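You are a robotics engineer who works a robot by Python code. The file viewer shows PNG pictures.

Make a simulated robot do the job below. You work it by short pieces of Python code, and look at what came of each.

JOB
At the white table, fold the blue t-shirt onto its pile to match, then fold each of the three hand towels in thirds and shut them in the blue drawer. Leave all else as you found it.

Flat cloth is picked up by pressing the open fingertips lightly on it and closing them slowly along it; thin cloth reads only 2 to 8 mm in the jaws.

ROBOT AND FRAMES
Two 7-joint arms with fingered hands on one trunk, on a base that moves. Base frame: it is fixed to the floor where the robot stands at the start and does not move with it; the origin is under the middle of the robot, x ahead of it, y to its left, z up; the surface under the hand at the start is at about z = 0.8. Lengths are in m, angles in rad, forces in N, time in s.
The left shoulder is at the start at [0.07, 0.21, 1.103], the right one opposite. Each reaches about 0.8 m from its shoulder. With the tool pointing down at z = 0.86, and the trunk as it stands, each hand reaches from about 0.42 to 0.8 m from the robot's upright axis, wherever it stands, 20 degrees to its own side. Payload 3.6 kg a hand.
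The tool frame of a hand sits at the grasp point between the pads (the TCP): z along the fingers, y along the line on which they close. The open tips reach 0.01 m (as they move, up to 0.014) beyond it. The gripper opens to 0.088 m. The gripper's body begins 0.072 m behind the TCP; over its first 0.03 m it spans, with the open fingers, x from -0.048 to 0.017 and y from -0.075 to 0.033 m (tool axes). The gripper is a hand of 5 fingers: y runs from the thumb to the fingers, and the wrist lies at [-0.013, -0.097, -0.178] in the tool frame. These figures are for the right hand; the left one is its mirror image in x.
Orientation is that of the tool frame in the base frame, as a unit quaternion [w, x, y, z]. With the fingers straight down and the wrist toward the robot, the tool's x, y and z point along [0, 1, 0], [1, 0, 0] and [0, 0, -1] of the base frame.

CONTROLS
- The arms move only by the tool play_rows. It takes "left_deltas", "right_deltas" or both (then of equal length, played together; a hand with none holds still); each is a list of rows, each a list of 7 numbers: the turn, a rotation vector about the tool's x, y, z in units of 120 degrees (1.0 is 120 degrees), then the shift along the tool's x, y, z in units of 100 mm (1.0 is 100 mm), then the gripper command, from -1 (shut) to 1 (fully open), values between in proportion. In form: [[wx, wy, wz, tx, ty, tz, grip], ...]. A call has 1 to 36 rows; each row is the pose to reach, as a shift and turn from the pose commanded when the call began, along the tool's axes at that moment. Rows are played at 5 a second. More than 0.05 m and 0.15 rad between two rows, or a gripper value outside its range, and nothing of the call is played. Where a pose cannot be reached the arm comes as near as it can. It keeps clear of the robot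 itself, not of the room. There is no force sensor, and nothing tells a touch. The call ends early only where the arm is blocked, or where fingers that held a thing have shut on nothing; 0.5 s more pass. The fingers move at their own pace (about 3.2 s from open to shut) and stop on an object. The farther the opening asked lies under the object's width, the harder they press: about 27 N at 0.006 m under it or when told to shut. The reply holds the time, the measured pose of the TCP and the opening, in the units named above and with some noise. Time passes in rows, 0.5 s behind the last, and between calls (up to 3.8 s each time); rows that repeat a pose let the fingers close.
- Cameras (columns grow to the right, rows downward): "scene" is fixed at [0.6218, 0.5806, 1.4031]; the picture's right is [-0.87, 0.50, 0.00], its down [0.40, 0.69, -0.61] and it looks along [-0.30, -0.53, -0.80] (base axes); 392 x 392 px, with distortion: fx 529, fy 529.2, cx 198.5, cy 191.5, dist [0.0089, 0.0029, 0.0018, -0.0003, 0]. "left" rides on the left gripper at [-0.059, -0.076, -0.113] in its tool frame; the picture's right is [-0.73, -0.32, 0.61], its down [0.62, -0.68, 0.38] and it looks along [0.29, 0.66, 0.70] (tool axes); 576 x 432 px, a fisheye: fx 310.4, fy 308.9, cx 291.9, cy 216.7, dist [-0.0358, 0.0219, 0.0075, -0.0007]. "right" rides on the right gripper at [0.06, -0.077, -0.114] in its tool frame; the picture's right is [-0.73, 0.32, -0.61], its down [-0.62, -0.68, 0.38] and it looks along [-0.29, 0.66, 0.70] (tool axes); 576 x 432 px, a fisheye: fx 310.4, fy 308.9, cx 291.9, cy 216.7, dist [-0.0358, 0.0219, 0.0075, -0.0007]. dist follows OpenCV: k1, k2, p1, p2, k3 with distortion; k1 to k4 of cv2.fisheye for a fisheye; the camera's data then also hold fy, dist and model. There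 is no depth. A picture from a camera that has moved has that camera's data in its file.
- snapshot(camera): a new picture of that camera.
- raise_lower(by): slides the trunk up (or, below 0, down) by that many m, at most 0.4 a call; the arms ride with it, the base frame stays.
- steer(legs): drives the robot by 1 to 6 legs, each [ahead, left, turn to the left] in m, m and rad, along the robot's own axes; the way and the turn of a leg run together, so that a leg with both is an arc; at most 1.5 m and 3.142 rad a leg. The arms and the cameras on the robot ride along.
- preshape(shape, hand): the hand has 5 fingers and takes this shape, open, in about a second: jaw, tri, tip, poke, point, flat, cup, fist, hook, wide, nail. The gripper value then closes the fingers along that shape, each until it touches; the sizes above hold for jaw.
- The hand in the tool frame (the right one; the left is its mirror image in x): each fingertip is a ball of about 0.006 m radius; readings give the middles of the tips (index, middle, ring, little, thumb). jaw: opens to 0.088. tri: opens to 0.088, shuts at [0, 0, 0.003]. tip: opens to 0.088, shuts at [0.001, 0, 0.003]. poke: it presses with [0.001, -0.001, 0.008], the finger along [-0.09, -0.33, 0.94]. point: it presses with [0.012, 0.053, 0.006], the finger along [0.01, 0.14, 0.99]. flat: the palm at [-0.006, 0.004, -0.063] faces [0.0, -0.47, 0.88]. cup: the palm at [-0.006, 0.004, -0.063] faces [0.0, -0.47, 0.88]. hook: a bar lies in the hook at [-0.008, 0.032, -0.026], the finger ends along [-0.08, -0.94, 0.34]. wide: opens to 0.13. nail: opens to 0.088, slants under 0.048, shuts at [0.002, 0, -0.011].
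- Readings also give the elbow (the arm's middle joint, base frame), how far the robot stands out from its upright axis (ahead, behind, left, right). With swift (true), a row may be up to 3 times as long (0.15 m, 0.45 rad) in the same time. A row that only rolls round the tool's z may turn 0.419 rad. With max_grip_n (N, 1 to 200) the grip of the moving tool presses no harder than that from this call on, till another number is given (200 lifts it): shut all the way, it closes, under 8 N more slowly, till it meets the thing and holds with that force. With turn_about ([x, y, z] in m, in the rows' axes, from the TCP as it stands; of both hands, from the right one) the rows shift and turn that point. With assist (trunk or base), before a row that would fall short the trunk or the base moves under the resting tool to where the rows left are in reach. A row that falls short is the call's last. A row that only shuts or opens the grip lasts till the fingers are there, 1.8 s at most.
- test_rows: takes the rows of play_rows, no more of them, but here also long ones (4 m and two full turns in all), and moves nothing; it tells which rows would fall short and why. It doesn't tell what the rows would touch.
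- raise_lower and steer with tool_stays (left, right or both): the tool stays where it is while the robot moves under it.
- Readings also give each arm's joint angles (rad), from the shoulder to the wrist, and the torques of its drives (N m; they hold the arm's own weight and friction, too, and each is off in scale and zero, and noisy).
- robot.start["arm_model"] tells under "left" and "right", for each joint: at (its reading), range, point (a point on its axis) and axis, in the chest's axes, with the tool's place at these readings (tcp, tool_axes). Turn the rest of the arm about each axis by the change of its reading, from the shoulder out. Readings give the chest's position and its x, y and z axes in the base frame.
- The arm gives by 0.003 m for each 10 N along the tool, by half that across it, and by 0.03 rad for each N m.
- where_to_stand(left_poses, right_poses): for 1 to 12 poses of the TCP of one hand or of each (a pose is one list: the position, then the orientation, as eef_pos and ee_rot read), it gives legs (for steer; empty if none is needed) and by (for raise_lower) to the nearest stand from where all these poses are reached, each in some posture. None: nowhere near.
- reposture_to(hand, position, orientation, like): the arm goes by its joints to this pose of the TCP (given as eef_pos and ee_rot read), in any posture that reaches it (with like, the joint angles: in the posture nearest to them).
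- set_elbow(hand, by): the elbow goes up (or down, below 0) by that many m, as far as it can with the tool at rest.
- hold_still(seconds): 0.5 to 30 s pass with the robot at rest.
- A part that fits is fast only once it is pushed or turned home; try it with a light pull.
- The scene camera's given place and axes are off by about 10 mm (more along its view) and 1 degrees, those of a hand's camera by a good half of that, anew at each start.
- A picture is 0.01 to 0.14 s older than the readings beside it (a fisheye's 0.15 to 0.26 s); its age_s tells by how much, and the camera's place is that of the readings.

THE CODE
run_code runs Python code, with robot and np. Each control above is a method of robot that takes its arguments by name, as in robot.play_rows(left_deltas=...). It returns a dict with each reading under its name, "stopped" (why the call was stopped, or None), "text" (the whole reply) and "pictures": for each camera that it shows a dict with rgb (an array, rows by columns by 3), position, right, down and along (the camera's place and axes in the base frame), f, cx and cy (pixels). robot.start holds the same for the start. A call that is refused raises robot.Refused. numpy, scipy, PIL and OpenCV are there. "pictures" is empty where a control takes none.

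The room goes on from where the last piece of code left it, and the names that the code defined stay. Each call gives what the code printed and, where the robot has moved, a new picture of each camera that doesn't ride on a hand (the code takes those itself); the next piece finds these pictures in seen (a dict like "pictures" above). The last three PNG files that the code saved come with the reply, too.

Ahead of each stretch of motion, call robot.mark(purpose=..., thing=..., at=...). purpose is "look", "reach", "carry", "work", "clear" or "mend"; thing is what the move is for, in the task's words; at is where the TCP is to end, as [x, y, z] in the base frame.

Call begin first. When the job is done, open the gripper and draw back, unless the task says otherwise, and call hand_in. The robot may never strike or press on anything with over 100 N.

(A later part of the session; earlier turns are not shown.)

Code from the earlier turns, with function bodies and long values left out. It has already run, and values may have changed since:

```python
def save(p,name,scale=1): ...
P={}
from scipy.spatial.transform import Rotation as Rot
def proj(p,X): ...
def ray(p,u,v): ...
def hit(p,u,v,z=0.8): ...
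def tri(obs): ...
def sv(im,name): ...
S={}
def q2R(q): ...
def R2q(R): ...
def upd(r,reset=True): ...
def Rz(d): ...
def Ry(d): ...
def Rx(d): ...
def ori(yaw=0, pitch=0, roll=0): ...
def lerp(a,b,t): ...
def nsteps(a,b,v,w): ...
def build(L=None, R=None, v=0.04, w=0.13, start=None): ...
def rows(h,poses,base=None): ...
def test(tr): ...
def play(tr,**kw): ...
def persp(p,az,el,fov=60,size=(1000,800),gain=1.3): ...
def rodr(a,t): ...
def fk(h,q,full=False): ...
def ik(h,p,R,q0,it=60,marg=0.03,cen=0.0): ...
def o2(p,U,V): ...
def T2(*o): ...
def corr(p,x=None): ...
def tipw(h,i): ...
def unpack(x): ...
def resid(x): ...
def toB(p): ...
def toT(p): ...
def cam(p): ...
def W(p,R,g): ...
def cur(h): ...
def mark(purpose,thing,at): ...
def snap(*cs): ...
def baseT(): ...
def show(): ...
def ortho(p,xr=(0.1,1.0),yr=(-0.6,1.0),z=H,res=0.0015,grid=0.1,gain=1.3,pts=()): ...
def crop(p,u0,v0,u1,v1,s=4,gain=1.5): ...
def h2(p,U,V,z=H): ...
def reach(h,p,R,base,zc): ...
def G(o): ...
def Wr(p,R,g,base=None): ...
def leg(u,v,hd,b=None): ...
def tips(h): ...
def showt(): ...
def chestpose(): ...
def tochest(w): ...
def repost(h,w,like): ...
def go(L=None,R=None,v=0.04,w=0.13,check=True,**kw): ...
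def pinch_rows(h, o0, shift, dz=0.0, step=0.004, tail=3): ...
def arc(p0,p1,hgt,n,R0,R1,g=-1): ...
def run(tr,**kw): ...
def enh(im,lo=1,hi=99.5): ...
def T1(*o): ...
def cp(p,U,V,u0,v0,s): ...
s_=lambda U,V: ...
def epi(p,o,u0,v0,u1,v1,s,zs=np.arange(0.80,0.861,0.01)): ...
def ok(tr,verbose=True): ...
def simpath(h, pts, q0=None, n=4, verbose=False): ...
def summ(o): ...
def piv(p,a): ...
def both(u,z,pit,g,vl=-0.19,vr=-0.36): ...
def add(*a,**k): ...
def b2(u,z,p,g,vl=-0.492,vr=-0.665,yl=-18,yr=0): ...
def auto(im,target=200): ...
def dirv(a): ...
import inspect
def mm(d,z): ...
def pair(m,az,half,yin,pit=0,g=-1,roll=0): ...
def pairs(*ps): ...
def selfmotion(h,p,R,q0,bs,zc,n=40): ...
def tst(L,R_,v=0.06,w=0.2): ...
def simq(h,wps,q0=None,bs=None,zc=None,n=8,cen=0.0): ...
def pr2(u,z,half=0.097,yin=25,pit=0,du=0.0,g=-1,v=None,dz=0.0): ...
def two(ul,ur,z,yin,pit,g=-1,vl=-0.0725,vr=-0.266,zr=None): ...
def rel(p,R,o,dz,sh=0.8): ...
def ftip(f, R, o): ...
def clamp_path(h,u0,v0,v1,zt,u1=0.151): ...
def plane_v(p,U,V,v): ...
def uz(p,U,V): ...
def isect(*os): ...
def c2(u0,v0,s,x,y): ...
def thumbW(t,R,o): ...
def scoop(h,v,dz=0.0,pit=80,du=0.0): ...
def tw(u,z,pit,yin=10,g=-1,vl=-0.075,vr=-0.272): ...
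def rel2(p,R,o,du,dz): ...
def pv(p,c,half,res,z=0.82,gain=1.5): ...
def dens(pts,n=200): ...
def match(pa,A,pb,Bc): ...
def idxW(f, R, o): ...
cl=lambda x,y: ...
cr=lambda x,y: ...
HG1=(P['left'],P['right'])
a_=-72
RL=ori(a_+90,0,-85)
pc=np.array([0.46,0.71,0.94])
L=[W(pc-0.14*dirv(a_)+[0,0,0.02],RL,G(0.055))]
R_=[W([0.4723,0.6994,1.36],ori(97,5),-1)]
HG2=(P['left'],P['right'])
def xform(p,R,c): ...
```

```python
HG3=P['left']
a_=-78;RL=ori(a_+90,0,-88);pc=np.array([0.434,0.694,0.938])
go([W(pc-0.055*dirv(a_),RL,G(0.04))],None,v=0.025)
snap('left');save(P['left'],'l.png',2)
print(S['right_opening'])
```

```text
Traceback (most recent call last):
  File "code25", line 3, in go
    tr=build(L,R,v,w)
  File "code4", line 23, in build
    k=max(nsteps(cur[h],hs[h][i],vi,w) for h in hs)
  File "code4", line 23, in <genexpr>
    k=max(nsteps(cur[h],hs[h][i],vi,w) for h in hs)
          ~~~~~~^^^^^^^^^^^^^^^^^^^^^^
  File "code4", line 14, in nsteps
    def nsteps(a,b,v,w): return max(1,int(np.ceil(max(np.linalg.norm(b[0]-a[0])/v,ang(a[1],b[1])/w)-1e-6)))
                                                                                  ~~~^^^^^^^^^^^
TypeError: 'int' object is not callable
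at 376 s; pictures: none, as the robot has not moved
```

```python
def ang(Ra,Rb): return float(np.linalg.norm(Rot.from_matrix(Ra.T@Rb).as_rotvec()))
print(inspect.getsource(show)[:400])
go([W(pc-0.055*dirv(a_),RL,G(0.04))],None,v=0.025,check=False)
snap('left');save(P['left'],'l.png',2)
print(S['right_opening'])
```

```text
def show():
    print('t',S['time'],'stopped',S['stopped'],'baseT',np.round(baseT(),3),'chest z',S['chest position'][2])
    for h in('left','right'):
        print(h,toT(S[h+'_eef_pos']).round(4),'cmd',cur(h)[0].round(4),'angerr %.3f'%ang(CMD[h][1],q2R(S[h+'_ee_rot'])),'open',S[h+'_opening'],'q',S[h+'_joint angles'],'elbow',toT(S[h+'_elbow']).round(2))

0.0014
at 378 s; pictures: scene, l.png
```

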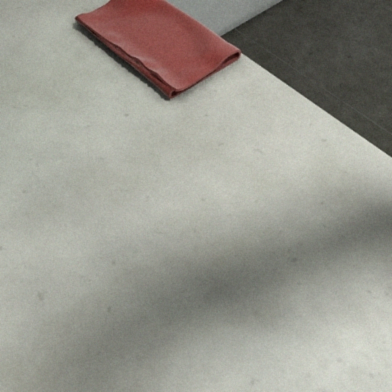

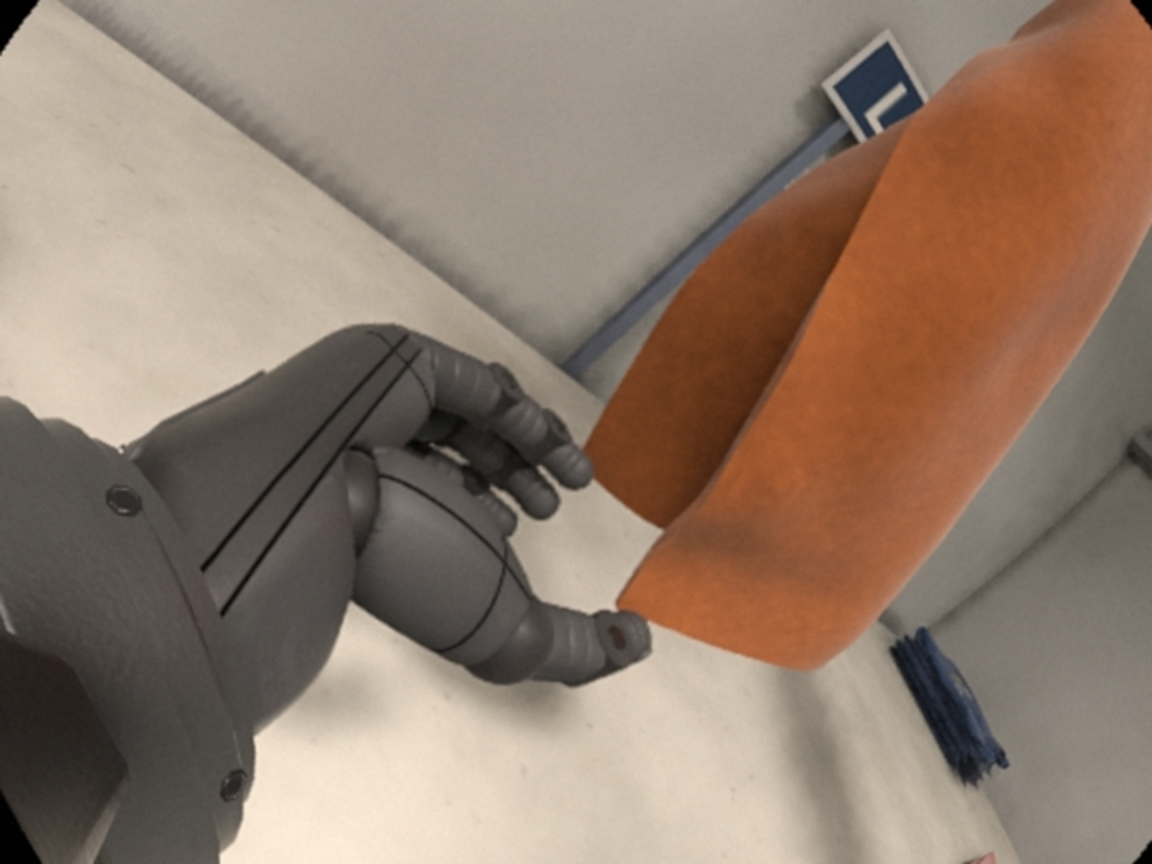

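```python
X=T2((HG3,751,711),(P['left'],616,605))
T2((HG3,885,744),(P['left'],812,669))
T2((HG3,1030,283),(P['left'],905,125))
p,R,_=cur('left');print((R.T@(X-p)).round(3),p)
q=xform(HG1[0],Rz(68),np.array([0.4736,0.70,1.36]));q['position']=q['position']-[0,0,0.006]
X=T2((q,885,560),(HG3,751,711),(P['left'],616,605));print((R.T@(X-p)).round(3))
```

```text
[0.4175 0.7298 0.9313] [0.0002 0.0002]
[0.4063 0.6492 0.9502] [0.001 0.001]
[0.5161 0.715  1.1242] [0.0157 0.0157]
[ 0.006 -0.009  0.017] [0.42256486 0.74779812 0.938     ]
[0.4351 0.7049 0.9165] [0.0005 0.0028 0.0029]
[0.02  0.003 0.045]
at 378 s; pictures: none, as the robot has not moved
```

```python
snap('left');HG4=P['left']
go([W(p+0.03*dirv(a_)+[0,0,0.006],RL,G(0.042))],None,v=0.015,check=False)
snap('left');snap('left')
sv(np.hstack([crop(HG4,240,190,420,350,4,1.4),crop(P['left'],240,190,420,350,4,1.4)]),'c.png')
```

```text
at 380 s; pictures: scene, c.png
```

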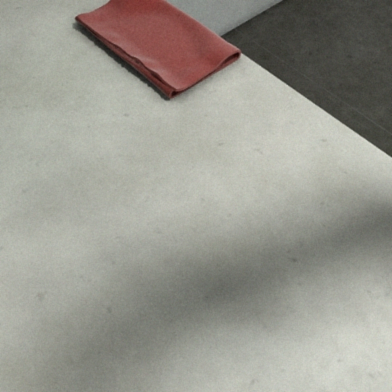

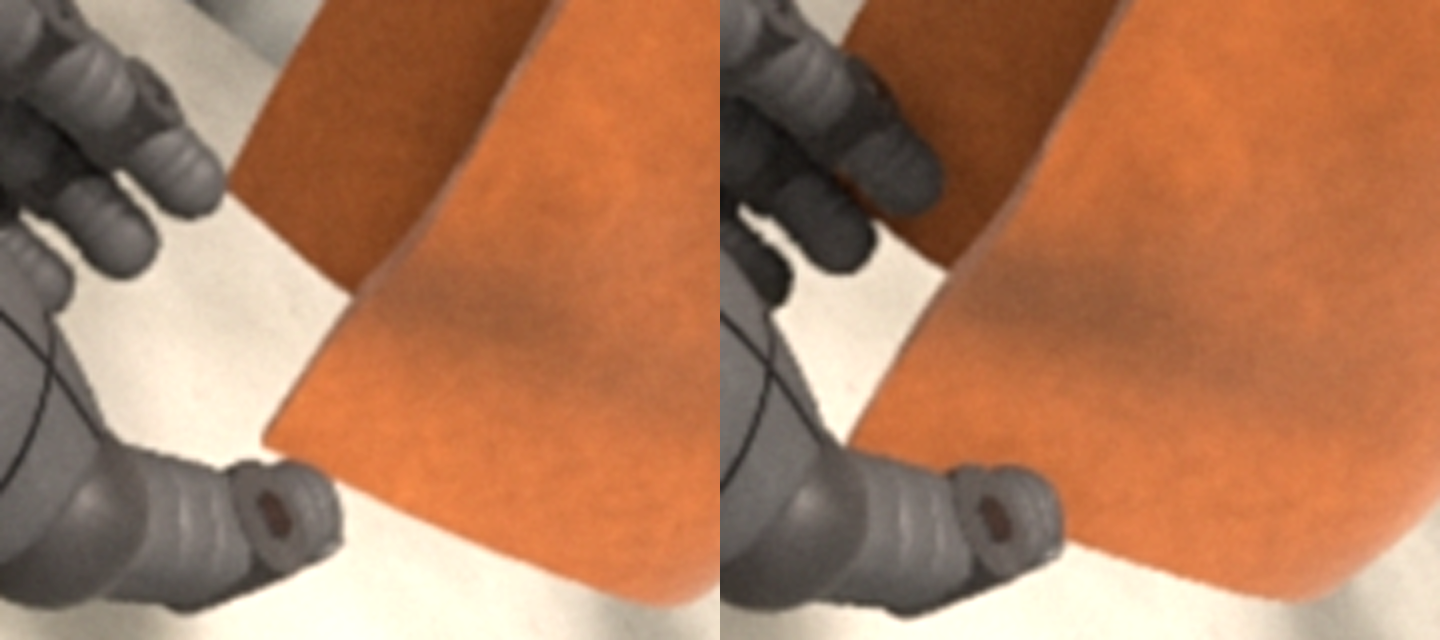

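```python
p,R,_=cur('left')
o4=(HG4,*c2(240,190,4,263,440));o5=(P['left'],*c2(240,190,4,848-720,447))
X=T2(o4,o5);print((R.T@(X-p)).round(3))
X=T2((HG3,751,711),o4,o5);print((R.T@(X-p)).round(3))
X=T2((q,885,560),(HG3,751,711),o4,o5);print((R.T@(X-p)).round(3))
X=T2((HG4,*c2(240,190,4,660,605)),(P['left'],*c2(240,190,4,1290-720,600)),(HG3,885,744));print((R.T@(X-p)).round(3))
```

```text
[0.4497 0.6945 0.906 ] [0.0014 0.0014]
[0.037 0.015 0.029]
[0.4242 0.7208 0.9263] [0.0012 0.0032 0.0022]
[ 0.018 -0.004 -0.003]
[0.4361 0.7059 0.9163] [0.0008 0.0042 0.004  0.0005]
[0.027 0.005 0.015]
[0.4058 0.6471 0.948 ] [0.0031 0.0009 0.0028]
[-0.006 -0.037  0.065]
at 380 s; pictures: none, as the robot has not moved
```

```python
pt=p+R@[0.004,-0.004,0.029]
go([W(pt,R,G(0.036))],None,v=0.015,check=False,max_grip_n=20)
play({'left':pinch_rows('left',0.036,0,step=0.006,tail=3)})
show()
snap('left');save(P['left'],'l.png',2)
```

```text
t 384.3 stopped None baseT [-0.03  0.62 19.14] chest z 1.2237
left [0.4323 0.6899 0.9377] cmd [0.4309 0.6894 0.939 ] angerr 0.002 open 0.0043 q [0.525, 0.529, -1.173, 1.693, 0.489, 0.089, 1.749] elbow [0.07 1.01 0.99]
right [0.4739 0.6993 1.3593] cmd [0.4723 0.6994 1.36  ] angerr 0.003 open 0.0014 q [2.229, 0.593, -1.613, 1.264, 2.409, -1.407, -0.532] elbow [0.36 0.37 1.39]
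at 384 s; pictures: scene, l.png
```

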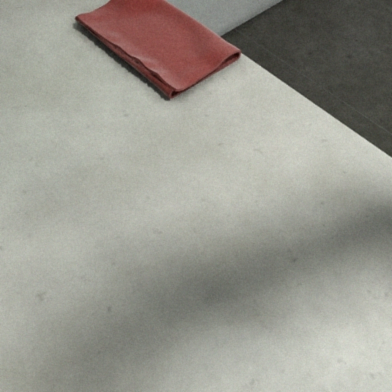

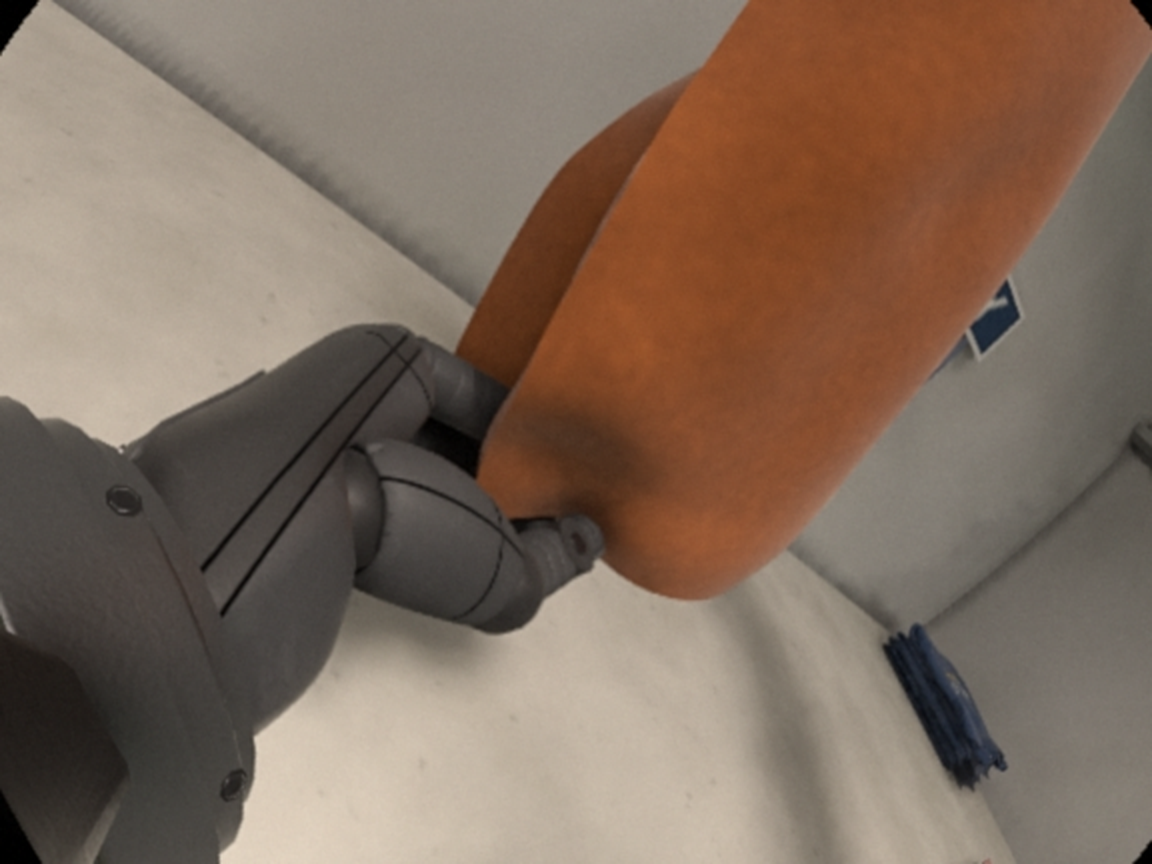

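```python
bs=(0,0,0);zc=1.222
for yw,pit,rl in [(30,0,0),(50,0,0),(70,0,0),(50,0,-25),(50,20,0),(50,-15,-20),(70,-20,-15),(70,-30,0),(45,20,-30),(60,20,-40)]:
    R=ori(yw,pit,rl)
    pts=[([0.46,-0.085,0.94],ori(-7,0,-88),bs,zc),([0.5,0.08,1.12],ori(yw/2,pit/2,-45),bs,zc),([0.5,0.12,1.32],R,bs,zc),([0.45,0.11,1.22],R,bs,zc),([0.40,0.11,1.08],R,bs,zc),([0.5,0.11,0.9],R,bs,zc),([0.66,0.11,0.865],R,bs,zc),([0.5,0.11,0.835],R,bs,zc)]
    o=simpath('left',pts,S['left_joint angles'])
    print((yw,pit,rl),summ(o),'z',R[:,2].round(2),'-x',(-R[:,0]).round(2))
```

```text
(30, 0, 0) ok ok ok ok ok ok ok ok z [ 0.  0. -1.] -x [ 0.5  -0.87 -0.  ]
(50, 0, 0) ok ok 0.005 ok ok ok ok ok z [ 0.  0. -1.] -x [ 0.77 -0.64 -0.  ]
(70, 0, 0) ok ok 0.057 0.043 ok ok 0.004 ok z [ 0.  0. -1.] -x [ 0.94 -0.34 -0.  ]
(50, 0, -25) ok ok ok ok 0.013 0.013 ok ok z [ 0.32 -0.27 -0.91] -x [ 0.69 -0.58  0.42]
(50, 20, 0) ok ok ok ok ok 0.022 0.012 0.030 z [ 0.22  0.26 -0.94] -x [ 0.77 -0.64 -0.  ]
(50, -15, -20) ok ok ok ok ok ok ok ok z [ 0.11 -0.41 -0.91] -x [ 0.78 -0.54  0.33]
(70, -20, -15) ok ok ok ok ok ok ok ok z [ 0.13 -0.4  -0.91] -x [ 0.94 -0.25  0.24]
(70, -30, 0) ok ok 0.048 0.031 ok ok 0.009 ok z [-0.17 -0.47 -0.87] -x [ 0.94 -0.34 -0.  ]
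(45, 20, -30) ok ok ok ok 0.059 0.063 0.027 ok z [ 0.56 -0.14 -0.81] -x [ 0.49 -0.73  0.47]
(60, 20, -40) ok ok ok 0.016 0.105 0.114 0.072 ok z [ 0.69 -0.09 -0.72] -x [ 0.55 -0.57  0.6 ]
at 384 s; pictures: none, as the robot has not moved
```

```python
RLh=ori(70,-20,-15)
L=[Wr([0.485,0.0,1.0],ori(5,-3,-72),-1),Wr([0.50,0.04,1.14],ori(30,-10,-48),-1),Wr([0.50,0.045,1.17],ori(36,-11,-43),-1),Wr([0.50,0.05,1.20],ori(42,-12,-38),-1),Wr([0.50,0.07,1.33],RLh,-1)]
R_=[Wr([0.50,-0.19,1.27],ori(55,5),-1),Wr([0.49,-0.24,1.13],ori(25,10),-1),Wr([0.488,-0.245,1.125],ori(23,13),G(0.025)),Wr([0.485,-0.25,1.125],ori(20,16),G(0.045)),Wr([0.42,-0.20,1.11],ori(5,35,35),G(0.05))]
print(tst(L,R_,0.035,0.13))
mark('work','orange hand towel (spread it)',toT(L[-1][0]))
go(L,R_,v=[0.035,0.035,0.01,0.01,0.035],check=False)
show()
snap('left','right')
save(P['left'],'l.png',2); save(P['right'],'r.png',2)
```

```text
(16, 'every row is in reach')
t 392.3 stopped None baseT [-0.03  0.62 19.14] chest z 1.2234
left [0.4214 0.8504 1.3293] cmd [0.4199 0.8505 1.33  ] angerr 0.004 open 0.0006 q [2.81, 0.113, -2.482, 1.415, 2.496, -1.408, 2.007] elbow [0.08 0.9  1.51]
right [0.4366 0.568  1.1093] cmd [0.4328 0.5692 1.11  ] angerr 0.007 open 0.0487 q [2.084, 1.737, -2.295, 2.515, 0.302, -0.269, 1.573] elbow [0.19 0.15 1.19]
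at 393 s; pictures: scene, l.png, r.png
```

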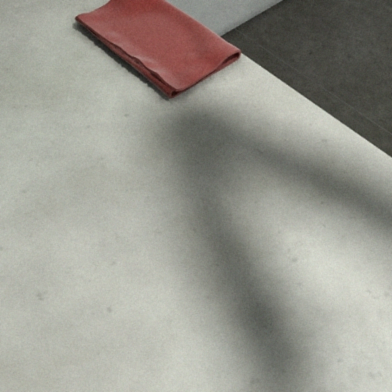

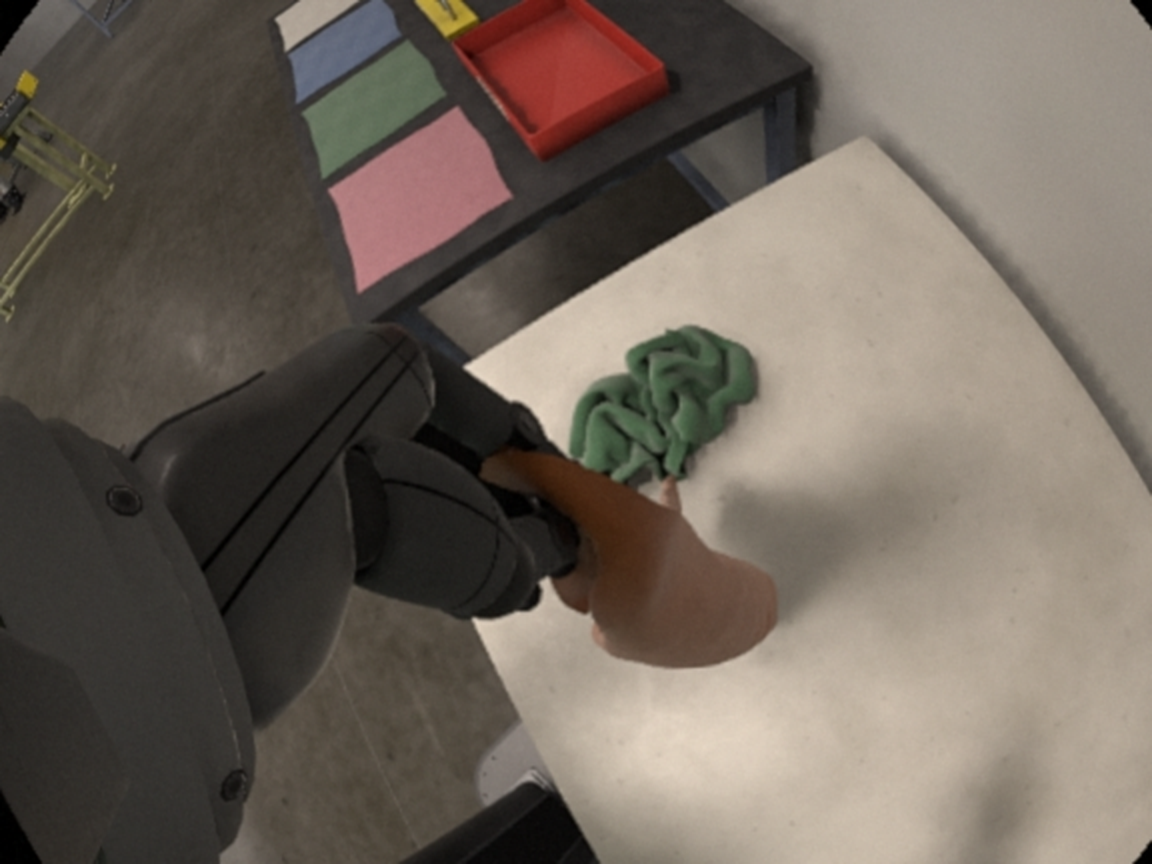

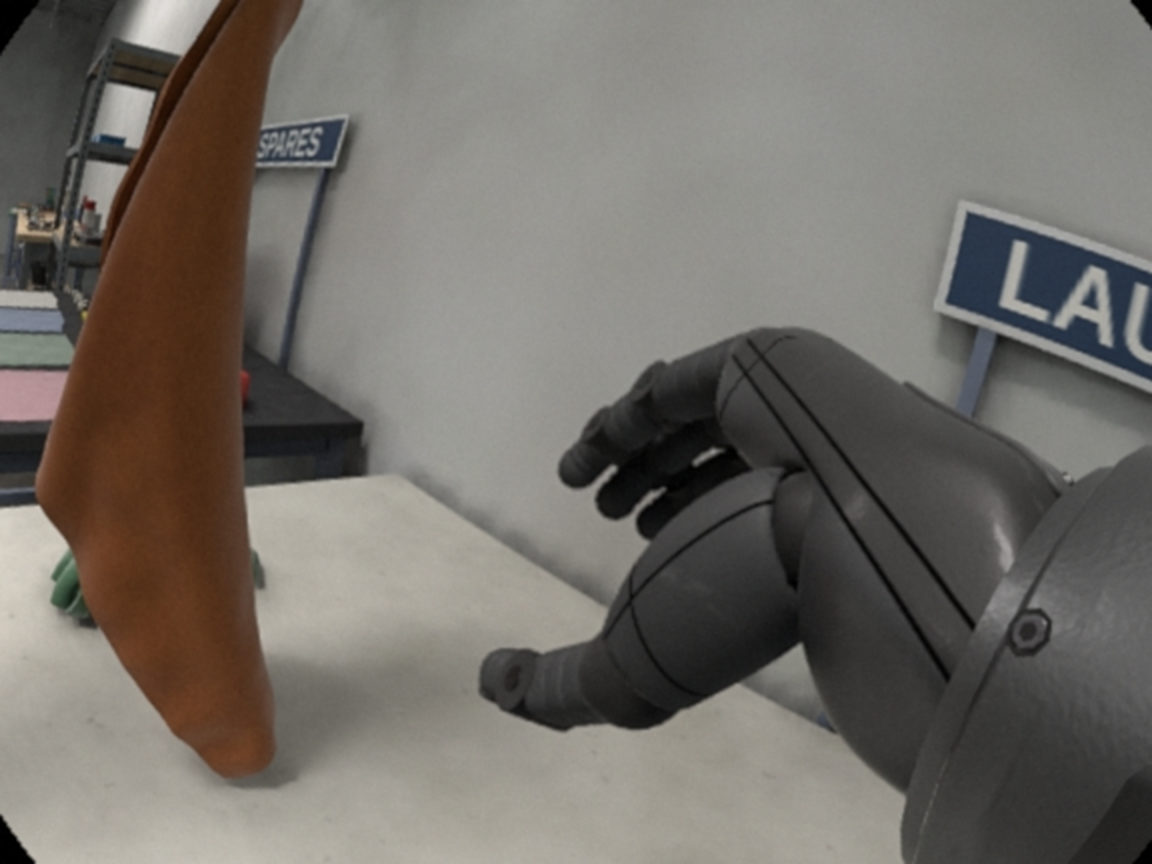

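```python
snap('left','right')
save(P['left'],'l.png',2); save(P['right'],'r.png',2)
print(P['left']['position'],P['right']['position'])
for nm,c,U,V in (('Rprot','right',38,495),('Rinner','right',105,245),('Rbottom','right',235,778)):
    d=ray(P[c],(U-.5)/2,(V-.5)/2);d/=np.linalg.norm(d);o=[]
    for t in (0.30,0.35,0.40,0.45):
        X=P[c]['position']+t*d;u,v,_=proj(P['left'],X);o.append((X.round(3).tolist(),int(2*u),int(2*v)))
    print(nm,o)
```

```text
[0.45309298 0.81673394 1.48248484] [0.32134901 0.49376912 1.17257616]
Rprot [([0.336, 0.765, 1.045], 642, 740), ([0.338, 0.81, 1.023], 622, 682), ([0.341, 0.855, 1.002], 604, 628), ([0.343, 0.9, 0.981], 588, 578)]
Rinner [([0.364, 0.79, 1.15], 631, 721), ([0.371, 0.839, 1.146], 602, 637), ([0.378, 0.889, 1.142], 575, 556), ([0.385, 0.938, 1.139], 550, 479)]
Rbottom [([0.396, 0.672, 0.943], 773, 771), ([0.408, 0.702, 0.905], 770, 728), ([0.421, 0.731, 0.867], 766, 689), ([0.433, 0.761, 0.828], 763, 654)]
at 397 s; pictures: l.png, r.png
```

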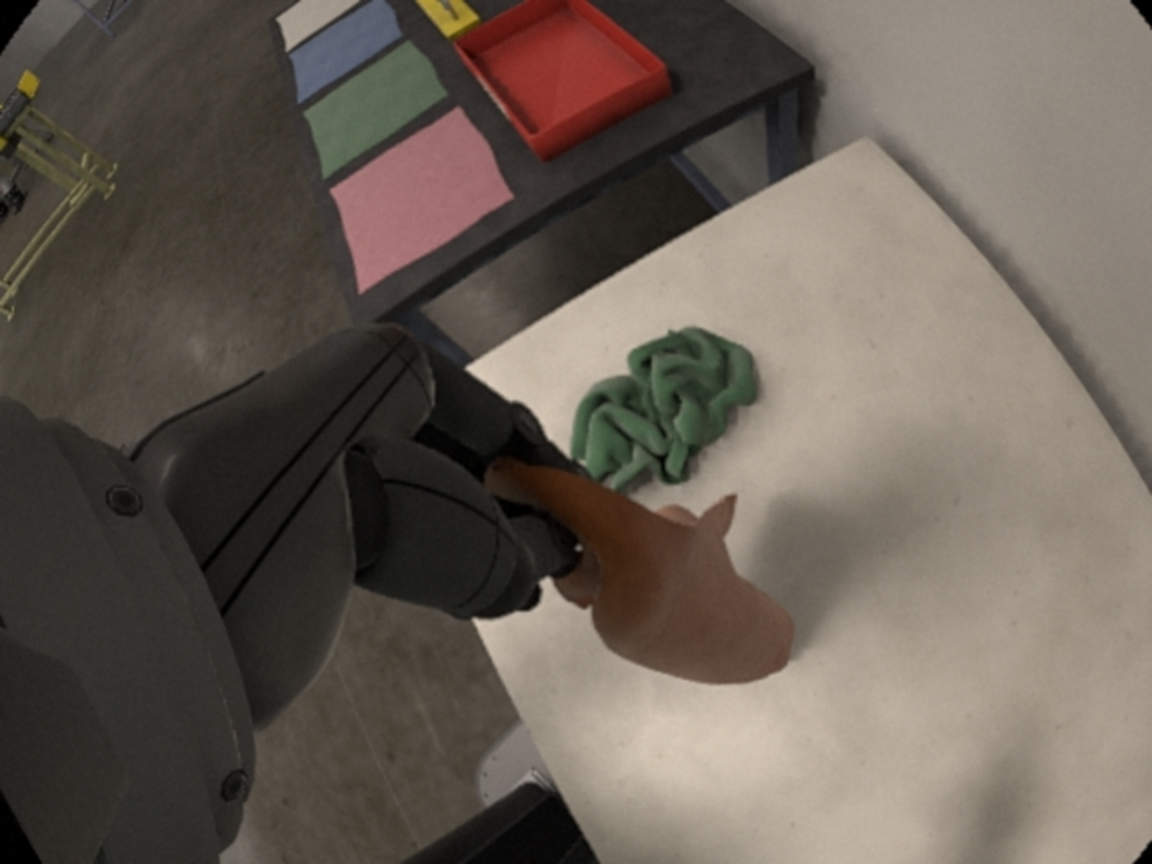

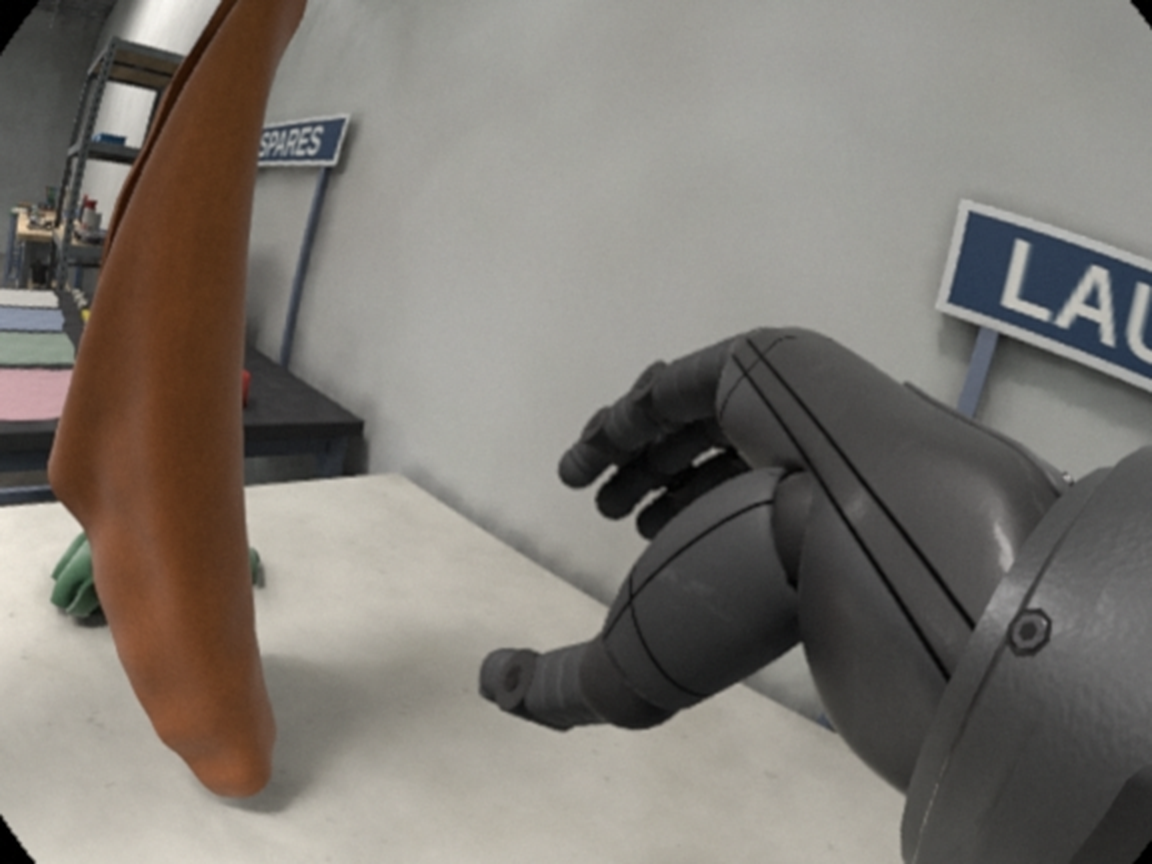

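```python
for U,V in((735,497),(672,507),(790,640),(575,595)):
    print([h2(P['left'],U,V,z).round(3).tolist() for z in(1.2,1.08,1.0,0.87)])
L=[Wr([0.50,0.07,1.335],ori(10,-8,-8),-1),Wr([0.50,0.06,1.34],ori(-45,0,0),-1),Wr([0.49,0.05,1.34],ori(-85,0,0),-1)]
for o in simq('left',L,cen=0.1): print(o)
```

```text
[[0.469, 0.863, 1.2], [0.476, 0.882, 1.08], [0.481, 0.895, 1.0], [0.488, 0.916, 0.87]]
[[0.442, 0.874, 1.2], [0.437, 0.898, 1.08], [0.434, 0.914, 1.0], [0.429, 0.941, 0.87]]
[[0.458, 0.793, 1.2], [0.46, 0.782, 1.08], [0.461, 0.776, 1.0], [0.464, 0.765, 0.87]]
[[0.382, 0.86, 1.2], [0.351, 0.879, 1.08], [0.331, 0.891, 1.0], [0.298, 0.911, 0.87]]
(array([ 2.55,  0.43, -1.99,  1.5 ,  2.02, -1.38,  1.17]), np.float64(0.0))
(array([ 2.3 ,  0.57, -1.66,  1.48,  2.05, -1.28,  0.2 ]), np.float64(0.0))
(array([ 2.31,  0.47, -1.81,  1.23,  2.57, -1.38, -0.68]), np.float64(0.0))
at 397 s; pictures: none, as the robot has not moved
```

```python
L=[Wr([0.50,0.07,1.335],ori(0,-8,-8),-1),Wr([0.495,0.055,1.34],ori(-80,0,0),-1)]
R_=[Wr([0.44,-0.18,1.10],ori(-5,18,60),G(0.05)),Wr([0.46,-0.16,1.10],ori(-15,0,86),G(0.05))]
mark('reach','orange hand towel second corner',toT(R_[-1][0]))
go(L,R_,v=0.035,w=0.14)
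show()
robot.hold_still(seconds=0.5) if False else None
snap('left','right');snap('left','right')
save(P['left'],'l.png',2); save(P['right'],'r.png',2)
```

```text
t 404.4 stopped None baseT [-0.03  0.62 19.14] chest z 1.2233
left [0.422  0.8347 1.3391] cmd [0.4201 0.8347 1.34  ] angerr 0.002 open 0.0 q [2.234, 0.511, -1.658, 1.276, 2.403, -1.396, -0.522] elbow [0.14 1.03 1.4 ]
right [0.4589 0.6206 1.0992] cmd [0.4575 0.6201 1.1   ] angerr 0.004 open 0.0487 q [-0.01, 1.206, -0.304, 2.314, 0.122, -0.154, 2.503] elbow [0.22 0.18 1.11]
at 405 s; pictures: scene, l.png, r.png
```

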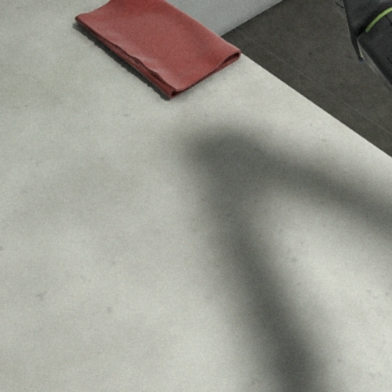

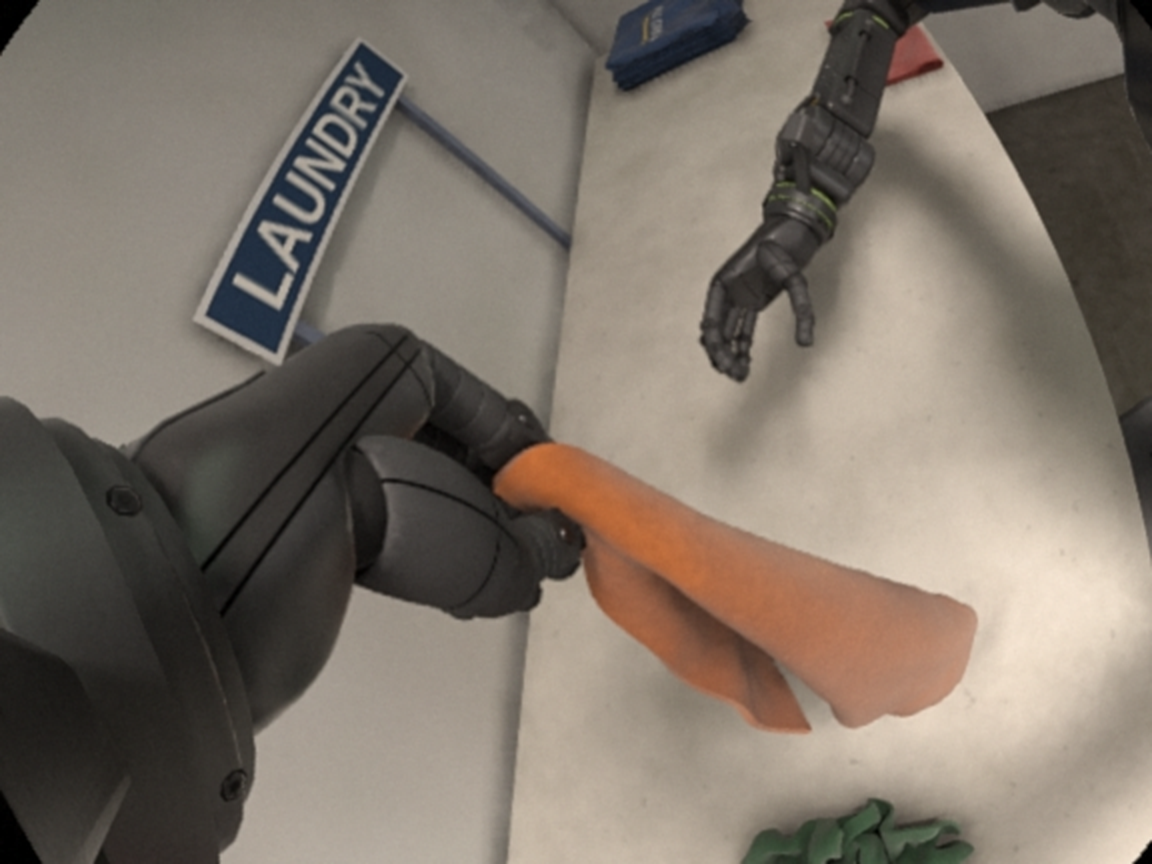

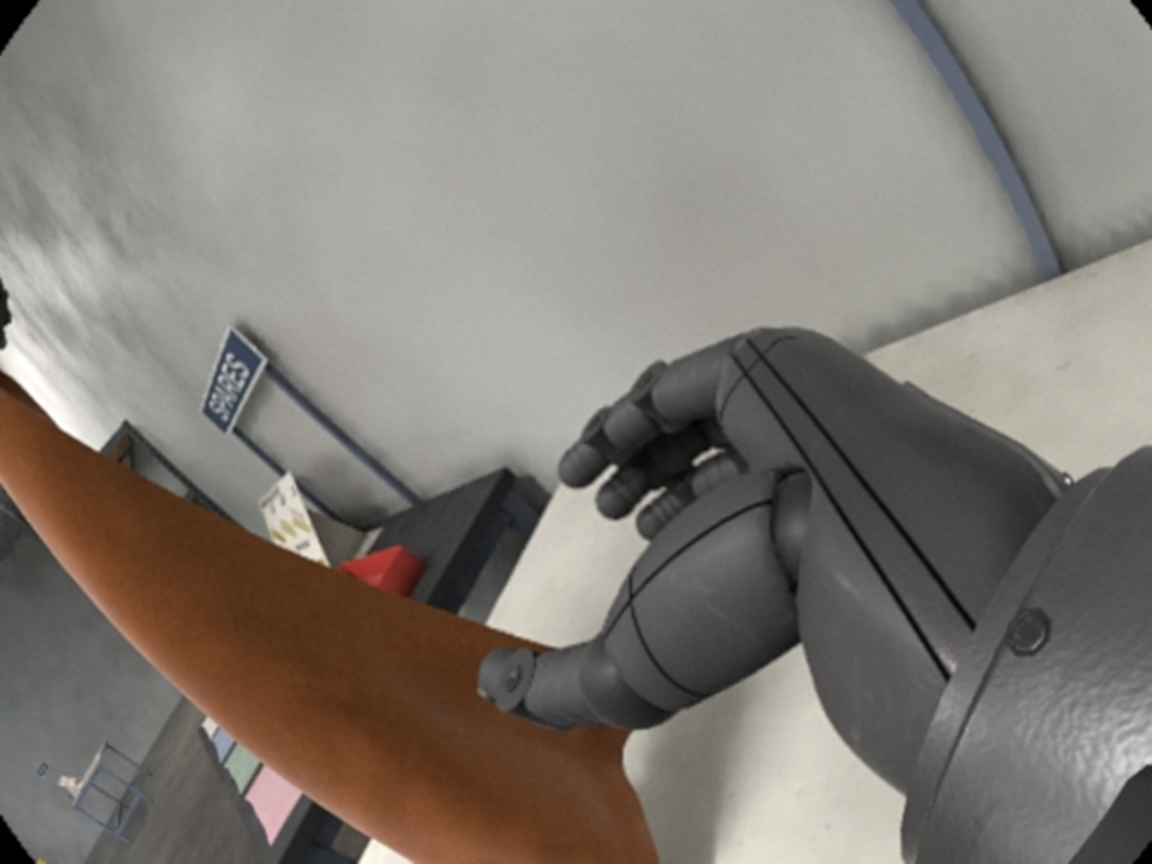

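```python
print(P['left']['position'])
for U,V in((808,730),(755,725),(600,605),(850,727),(905,714),(975,620)):
    print((U,V),[h2(P['left'],U,V,z).round(3).tolist() for z in(1.25,1.1,1.0,0.87)])
sv(crop(P['left'],230,200,500,380,4,1.4),'c.png')
d=ray(P['right'],628/2,733/2);d/=np.linalg.norm(d)
for t in (0.30,0.35,0.40,0.45):
    X=P['right']['position']+t*d;u,v,_=proj(P['left'],X);print(X.round(3),int(2*u),int(2*v))
```

```text
[0.32406949 0.87535558 1.45910556]
(808, 730) [[0.391, 0.882, 1.25], [0.439, 0.887, 1.1], [0.471, 0.89, 1.0], [0.512, 0.894, 0.87]]
(755, 725) [[0.411, 0.88, 1.25], [0.473, 0.883, 1.1], [0.514, 0.885, 1.0], [0.568, 0.888, 0.87]]
(600, 605) [[0.483, 0.831, 1.25], [0.597, 0.798, 1.1], [0.673, 0.777, 1.0], [0.772, 0.749, 0.87]]
(850, 727) [[0.376, 0.882, 1.25], [0.413, 0.886, 1.1], [0.438, 0.889, 1.0], [0.47, 0.893, 0.87]]
(905, 714) [[0.357, 0.878, 1.25], [0.381, 0.88, 1.1], [0.397, 0.882, 1.0], [0.417, 0.884, 0.87]]
(975, 620) [[0.333, 0.85, 1.25], [0.339, 0.832, 1.1], [0.343, 0.82, 1.0], [0.348, 0.805, 0.87]]
[0.463 0.717 0.97 ] 825 520
[0.474 0.753 0.937] 825 571
[0.486 0.789 0.905] 824 617
[0.497 0.825 0.872] 823 659
at 405 s; pictures: c.png
```

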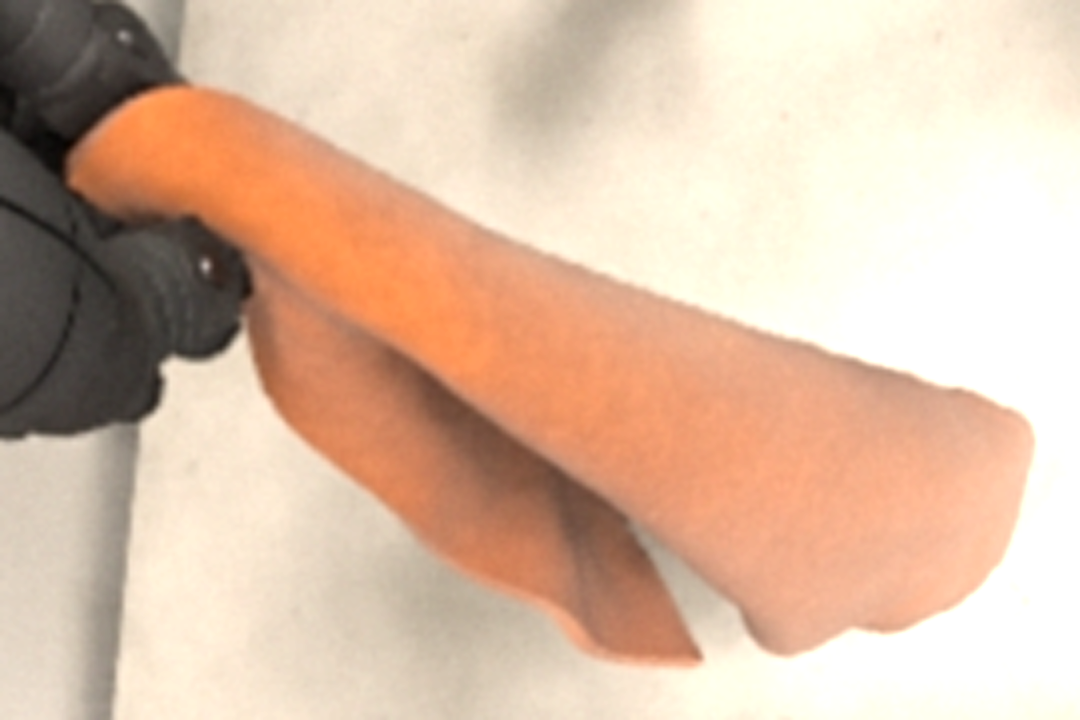

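```python
for (x,y,z,R) in [(0.54,-0.02,1.33,RLh),(0.52,0.0,1.32,RLh),(0.54,-0.03,1.32,ori(60,-10,-20)),(0.54,-0.03,1.32,ori(70,-15,-30))]:
    L=[Wr([0.51,0.03,1.335],ori(0,-8,-8),-1),Wr([x,y,z],R,-1)]
    print((x,y,z),simq('left',L,cen=0.1)[-1])
for a in (20,35,50):
    RR=ori(a-90,0,88);pc=np.array([0.495,0.0,1.09])
    R_=[Wr(pc-0.15*dirv(a),RR,0),Wr(pc,RR,0)]
    print(a,simq('right',R_,cen=0.1))
```

```text
(0.54, -0.02, 1.33) (array([ 2.69, -0.16, -2.54,  1.13,  2.65, -1.38,  1.99]), np.float64(0.02))
(0.52, 0.0, 1.32) (array([ 2.74, -0.12, -2.54,  1.23,  2.65, -1.38,  2.  ]), np.float64(0.007))
(0.54, -0.03, 1.32) (array([ 2.65, -0.14, -2.37,  1.15,  2.36, -1.38,  2.01]), np.float64(0.0))
(0.54, -0.03, 1.32) (array([ 2.62, -0.04, -2.22,  1.28,  2.16, -1.38,  2.43]), np.float64(0.0))
20 [(array([-0.57, -0.14, -0.88,  2.48, -1.64, -0.89,  2.39]), np.float64(0.0)), (array([ 0.03, -0.23, -0.74,  2.05, -1.31, -1.1 ,  2.35]), np.float64(0.0))]
35 [(array([-0.73, -0.36, -0.46,  2.48, -0.79, -0.24,  1.76]), np.float64(0.041)), (array([-0.01, -0.13, -0.64,  2.19, -0.93, -0.9 ,  2.13]), np.float64(0.0))]
50 [(array([-0.32,  0.46, -0.32,  2.48, -0.48, -0.52,  2.28]), np.float64(0.044)), (array([ 0.04,  0.03, -0.55,  2.26, -0.45, -0.8 ,  1.92]), np.float64(0.0))]
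at 405 s; pictures: none, as the robot has not moved
```

```python
RL2=ori(70,-16,-26);a_=28;RR=ori(a_-90,0,86);pc=np.array([0.495,0.005,1.085])
L=[Wr([0.52,0.03,1.335],ori(0,-8,-12),-1),Wr([0.54,-0.02,1.325],RL2,-1)]
R_=[Wr([0.42,-0.14,1.08],ori(-38,0,86),G(0.05)),Wr(pc-0.11*dirv(a_),RR,G(0.05))]
mark('reach','orange hand towel second corner',toT(R_[-1][0]))
go(L,R_,v=0.035,w=0.13)
show()
snap('left','right');snap('left','right')
save(P['left'],'l.png',2); save(P['right'],'r.png',2)
```

```text
right hand would fall short: row 8, 9, 10, 11, 12, 13, 14, 15, 16, 17, 18, 19, 20, 21 (row 8: joint 4 at its end (1 is at the shoulder); short by 0.005 m and 0.035 rad; another posture of the arm reaches the last pose; with assist the robot looks for a place from which the rows are in reach)
left fingertips at the last pose, as now bent (base frame): [[0.323, 0.871, 1.32], [0.31, 0.863, 1.317], [0.298, 0.857, 1.314], [0.282, 0.857, 1.317], [0.314, 0.869, 1.324]]
right fingertips at the last pose, as now bent (base frame): [[0.238, 0.754, 1.089], [0.238, 0.753, 1.074], [0.236, 0.75, 1.061], [0.232, 0.739, 1.049], [0.185, 0.785, 1.084]]
Traceback (most recent call last):
  File "code180", line 5, in <module>
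    go(L,R_,v=0.035,w=0.13)
    ~~^^^^^^^^^^^^^^^^^^^^^
  File "code25", line 12, in go
    print(r['text']); raise RuntimeError('not reachable, nothing moved')
                      ^^^^^^^^^^^^^^^^^^^^^^^^^^^^^^^^^^^^^^^^^^^^^^^^^^
RuntimeError: not reachable, nothing moved
at 405 s; pictures: scene
```

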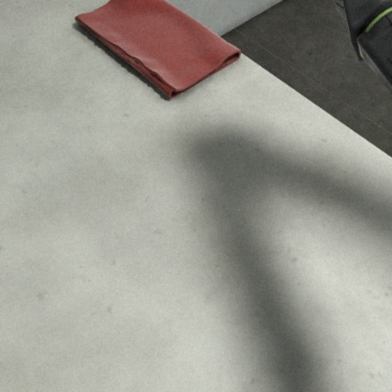

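```python
b=baseT()
def simrel(h,wps,zc,dz0=0.0,q0=None,cen=0.1,n=8):
    # wps: (p,R) robot-relative; starts from the present joints
    q=np.array(q0 if q0 is not None else S[h+'_joint angles']);p0,R0=fk(h,q)[:2];prev=[p0,R0,0];out=[]
    for p,R in wps:
        w=[np.array(p,float)-[0,0,zc],R,0];worst=0
        for j in range(n):
            x=lerp(prev,w,(j+1)/n);q,e=ik(h,x[0],x[1],q,it=60,cen=cen);worst=max(worst,e)
        prev=w;out.append('%.3f %s'%(worst,q.round(1)))
    return out
for zc,zl,xl in((1.34,1.34,0.60),(1.34,1.34,0.58),(1.30,1.33,0.59)):
    print(zc,zl,xl,simrel('left',[([0.55,0.03,zl+0.03],ori(0,-8,-12)),([xl,0.0,zl],RL2)],zc))
    pc=np.array([xl-0.045,0.025,zl-0.24])
    for a_ in(20,35):
        RR=ori(a_-90,0,86)
        print('   ',a_,simrel('right',[([0.46,-0.15,zl-0.2],ori(-38,0,86)),(pc-0.11*dirv(a_),RR),(pc,RR)],zc))
```

```text
1.34 1.34 0.6 ['0.000 [ 2.2  0.4 -1.8  1.5  1.8 -1.2  1.1]', '0.000 [ 2.3  0.1 -2.1  1.3  1.9 -1.4  2.5]']
    20 ['0.000 [-0.3  0.4 -0.1  2.3  0.1 -0.4  1.8]', '0.000 [-0.3 -0.2 -0.7  2.  -1.6 -0.9  2.7]', '0.000 [ 0.2 -0.2 -0.7  1.6 -1.4 -1.   2.8]']
    35 ['0.000 [-0.3  0.4 -0.1  2.3  0.1 -0.4  1.8]', '0.000 [-0.4 -0.3 -0.3  2.1 -0.9 -0.3  2. ]', '0.000 [ 0.1 -0.2 -0.6  1.7 -1.2 -0.7  2.5]']
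1.34 1.34 0.58 ['0.000 [ 2.2  0.4 -1.8  1.5  1.8 -1.2  1.1]', '0.000 [ 2.3  0.1 -2.1  1.4  1.9 -1.4  2.5]']
    20 ['0.000 [-0.3  0.4 -0.1  2.3  0.1 -0.4  1.8]', '0.000 [-0.3 -0.1 -0.7  2.  -1.6 -0.9  2.7]', '0.000 [ 0.1 -0.2 -0.7  1.7 -1.4 -1.1  2.7]']
    35 ['0.000 [-0.3  0.4 -0.1  2.3  0.1 -0.4  1.8]', '0.000 [-0.5 -0.3 -0.4  2.2 -1.  -0.2  2. ]', '0.000 [-0.  -0.1 -0.6  1.8 -1.2 -0.7  2.5]']
1.3 1.33 0.59 ['0.000 [ 2.3  0.4 -1.8  1.4  1.9 -1.3  1.1]', '0.000 [ 2.4  0.1 -2.1  1.2  1.9 -1.4  2.4]']
    20 ['0.000 [-0.3  0.4 -0.1  2.4  0.1 -0.6  1.8]', '0.000 [-0.3 -0.2 -0.7  2.1 -1.5 -0.9  2.6]', '0.000 [ 0.1 -0.2 -0.7  1.7 -1.4 -1.1  2.6]']
    35 ['0.000 [-0.3  0.4 -0.1  2.4  0.1 -0.6  1.8]', '0.000 [-0.4 -0.3 -0.4  2.2 -0.9 -0.4  2. ]', '0.000 [ 0.1 -0.1 -0.6  1.8 -1.1 -0.8  2.4]']
at 405 s; pictures: none, as the robot has not moved
```

```python
a_=28;RR=ori(a_-90,0,86);pc=np.array([0.545,0.025,1.10])
mark('reach','orange hand towel second corner',toT(Wr(pc,RR,0)[0]))
upd(robot.raise_lower(by=0.10))
L=[Wr([0.55,0.03,1.385],ori(0,-8,-12),-1),Wr([0.59,0.0,1.34],RL2,-1)]
R_=[Wr([0.46,-0.15,1.14],ori(-38,0,86),G(0.05)),Wr(pc-0.12*dirv(a_),RR,G(0.05))]
go(L,R_,v=0.035,w=0.13)
show()
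snap('left','right');snap('left','right')
save(P['left'],'l.png',2); save(P['right'],'r.png',2)
```

```text
t 412.4 stopped None baseT [-0.03  0.62 19.14] chest z 1.3237
left [0.5282 0.8144 1.3404] cmd [0.5278 0.8139 1.34  ] angerr 0.002 open 0.0006 q [2.431, 0.023, -2.251, 1.302, 2.035, -1.293, 2.414] elbow [0.18 0.89 1.55]
right [0.3963 0.735  1.1009] cmd [0.3955 0.7348 1.1   ] angerr 0.008 open 0.0487 q [-0.234, 0.056, -0.738, 2.161, -1.33, -0.932, 2.587] elbow [0.06 0.43 1.02]
at 413 s; pictures: scene, l.png, r.png
```

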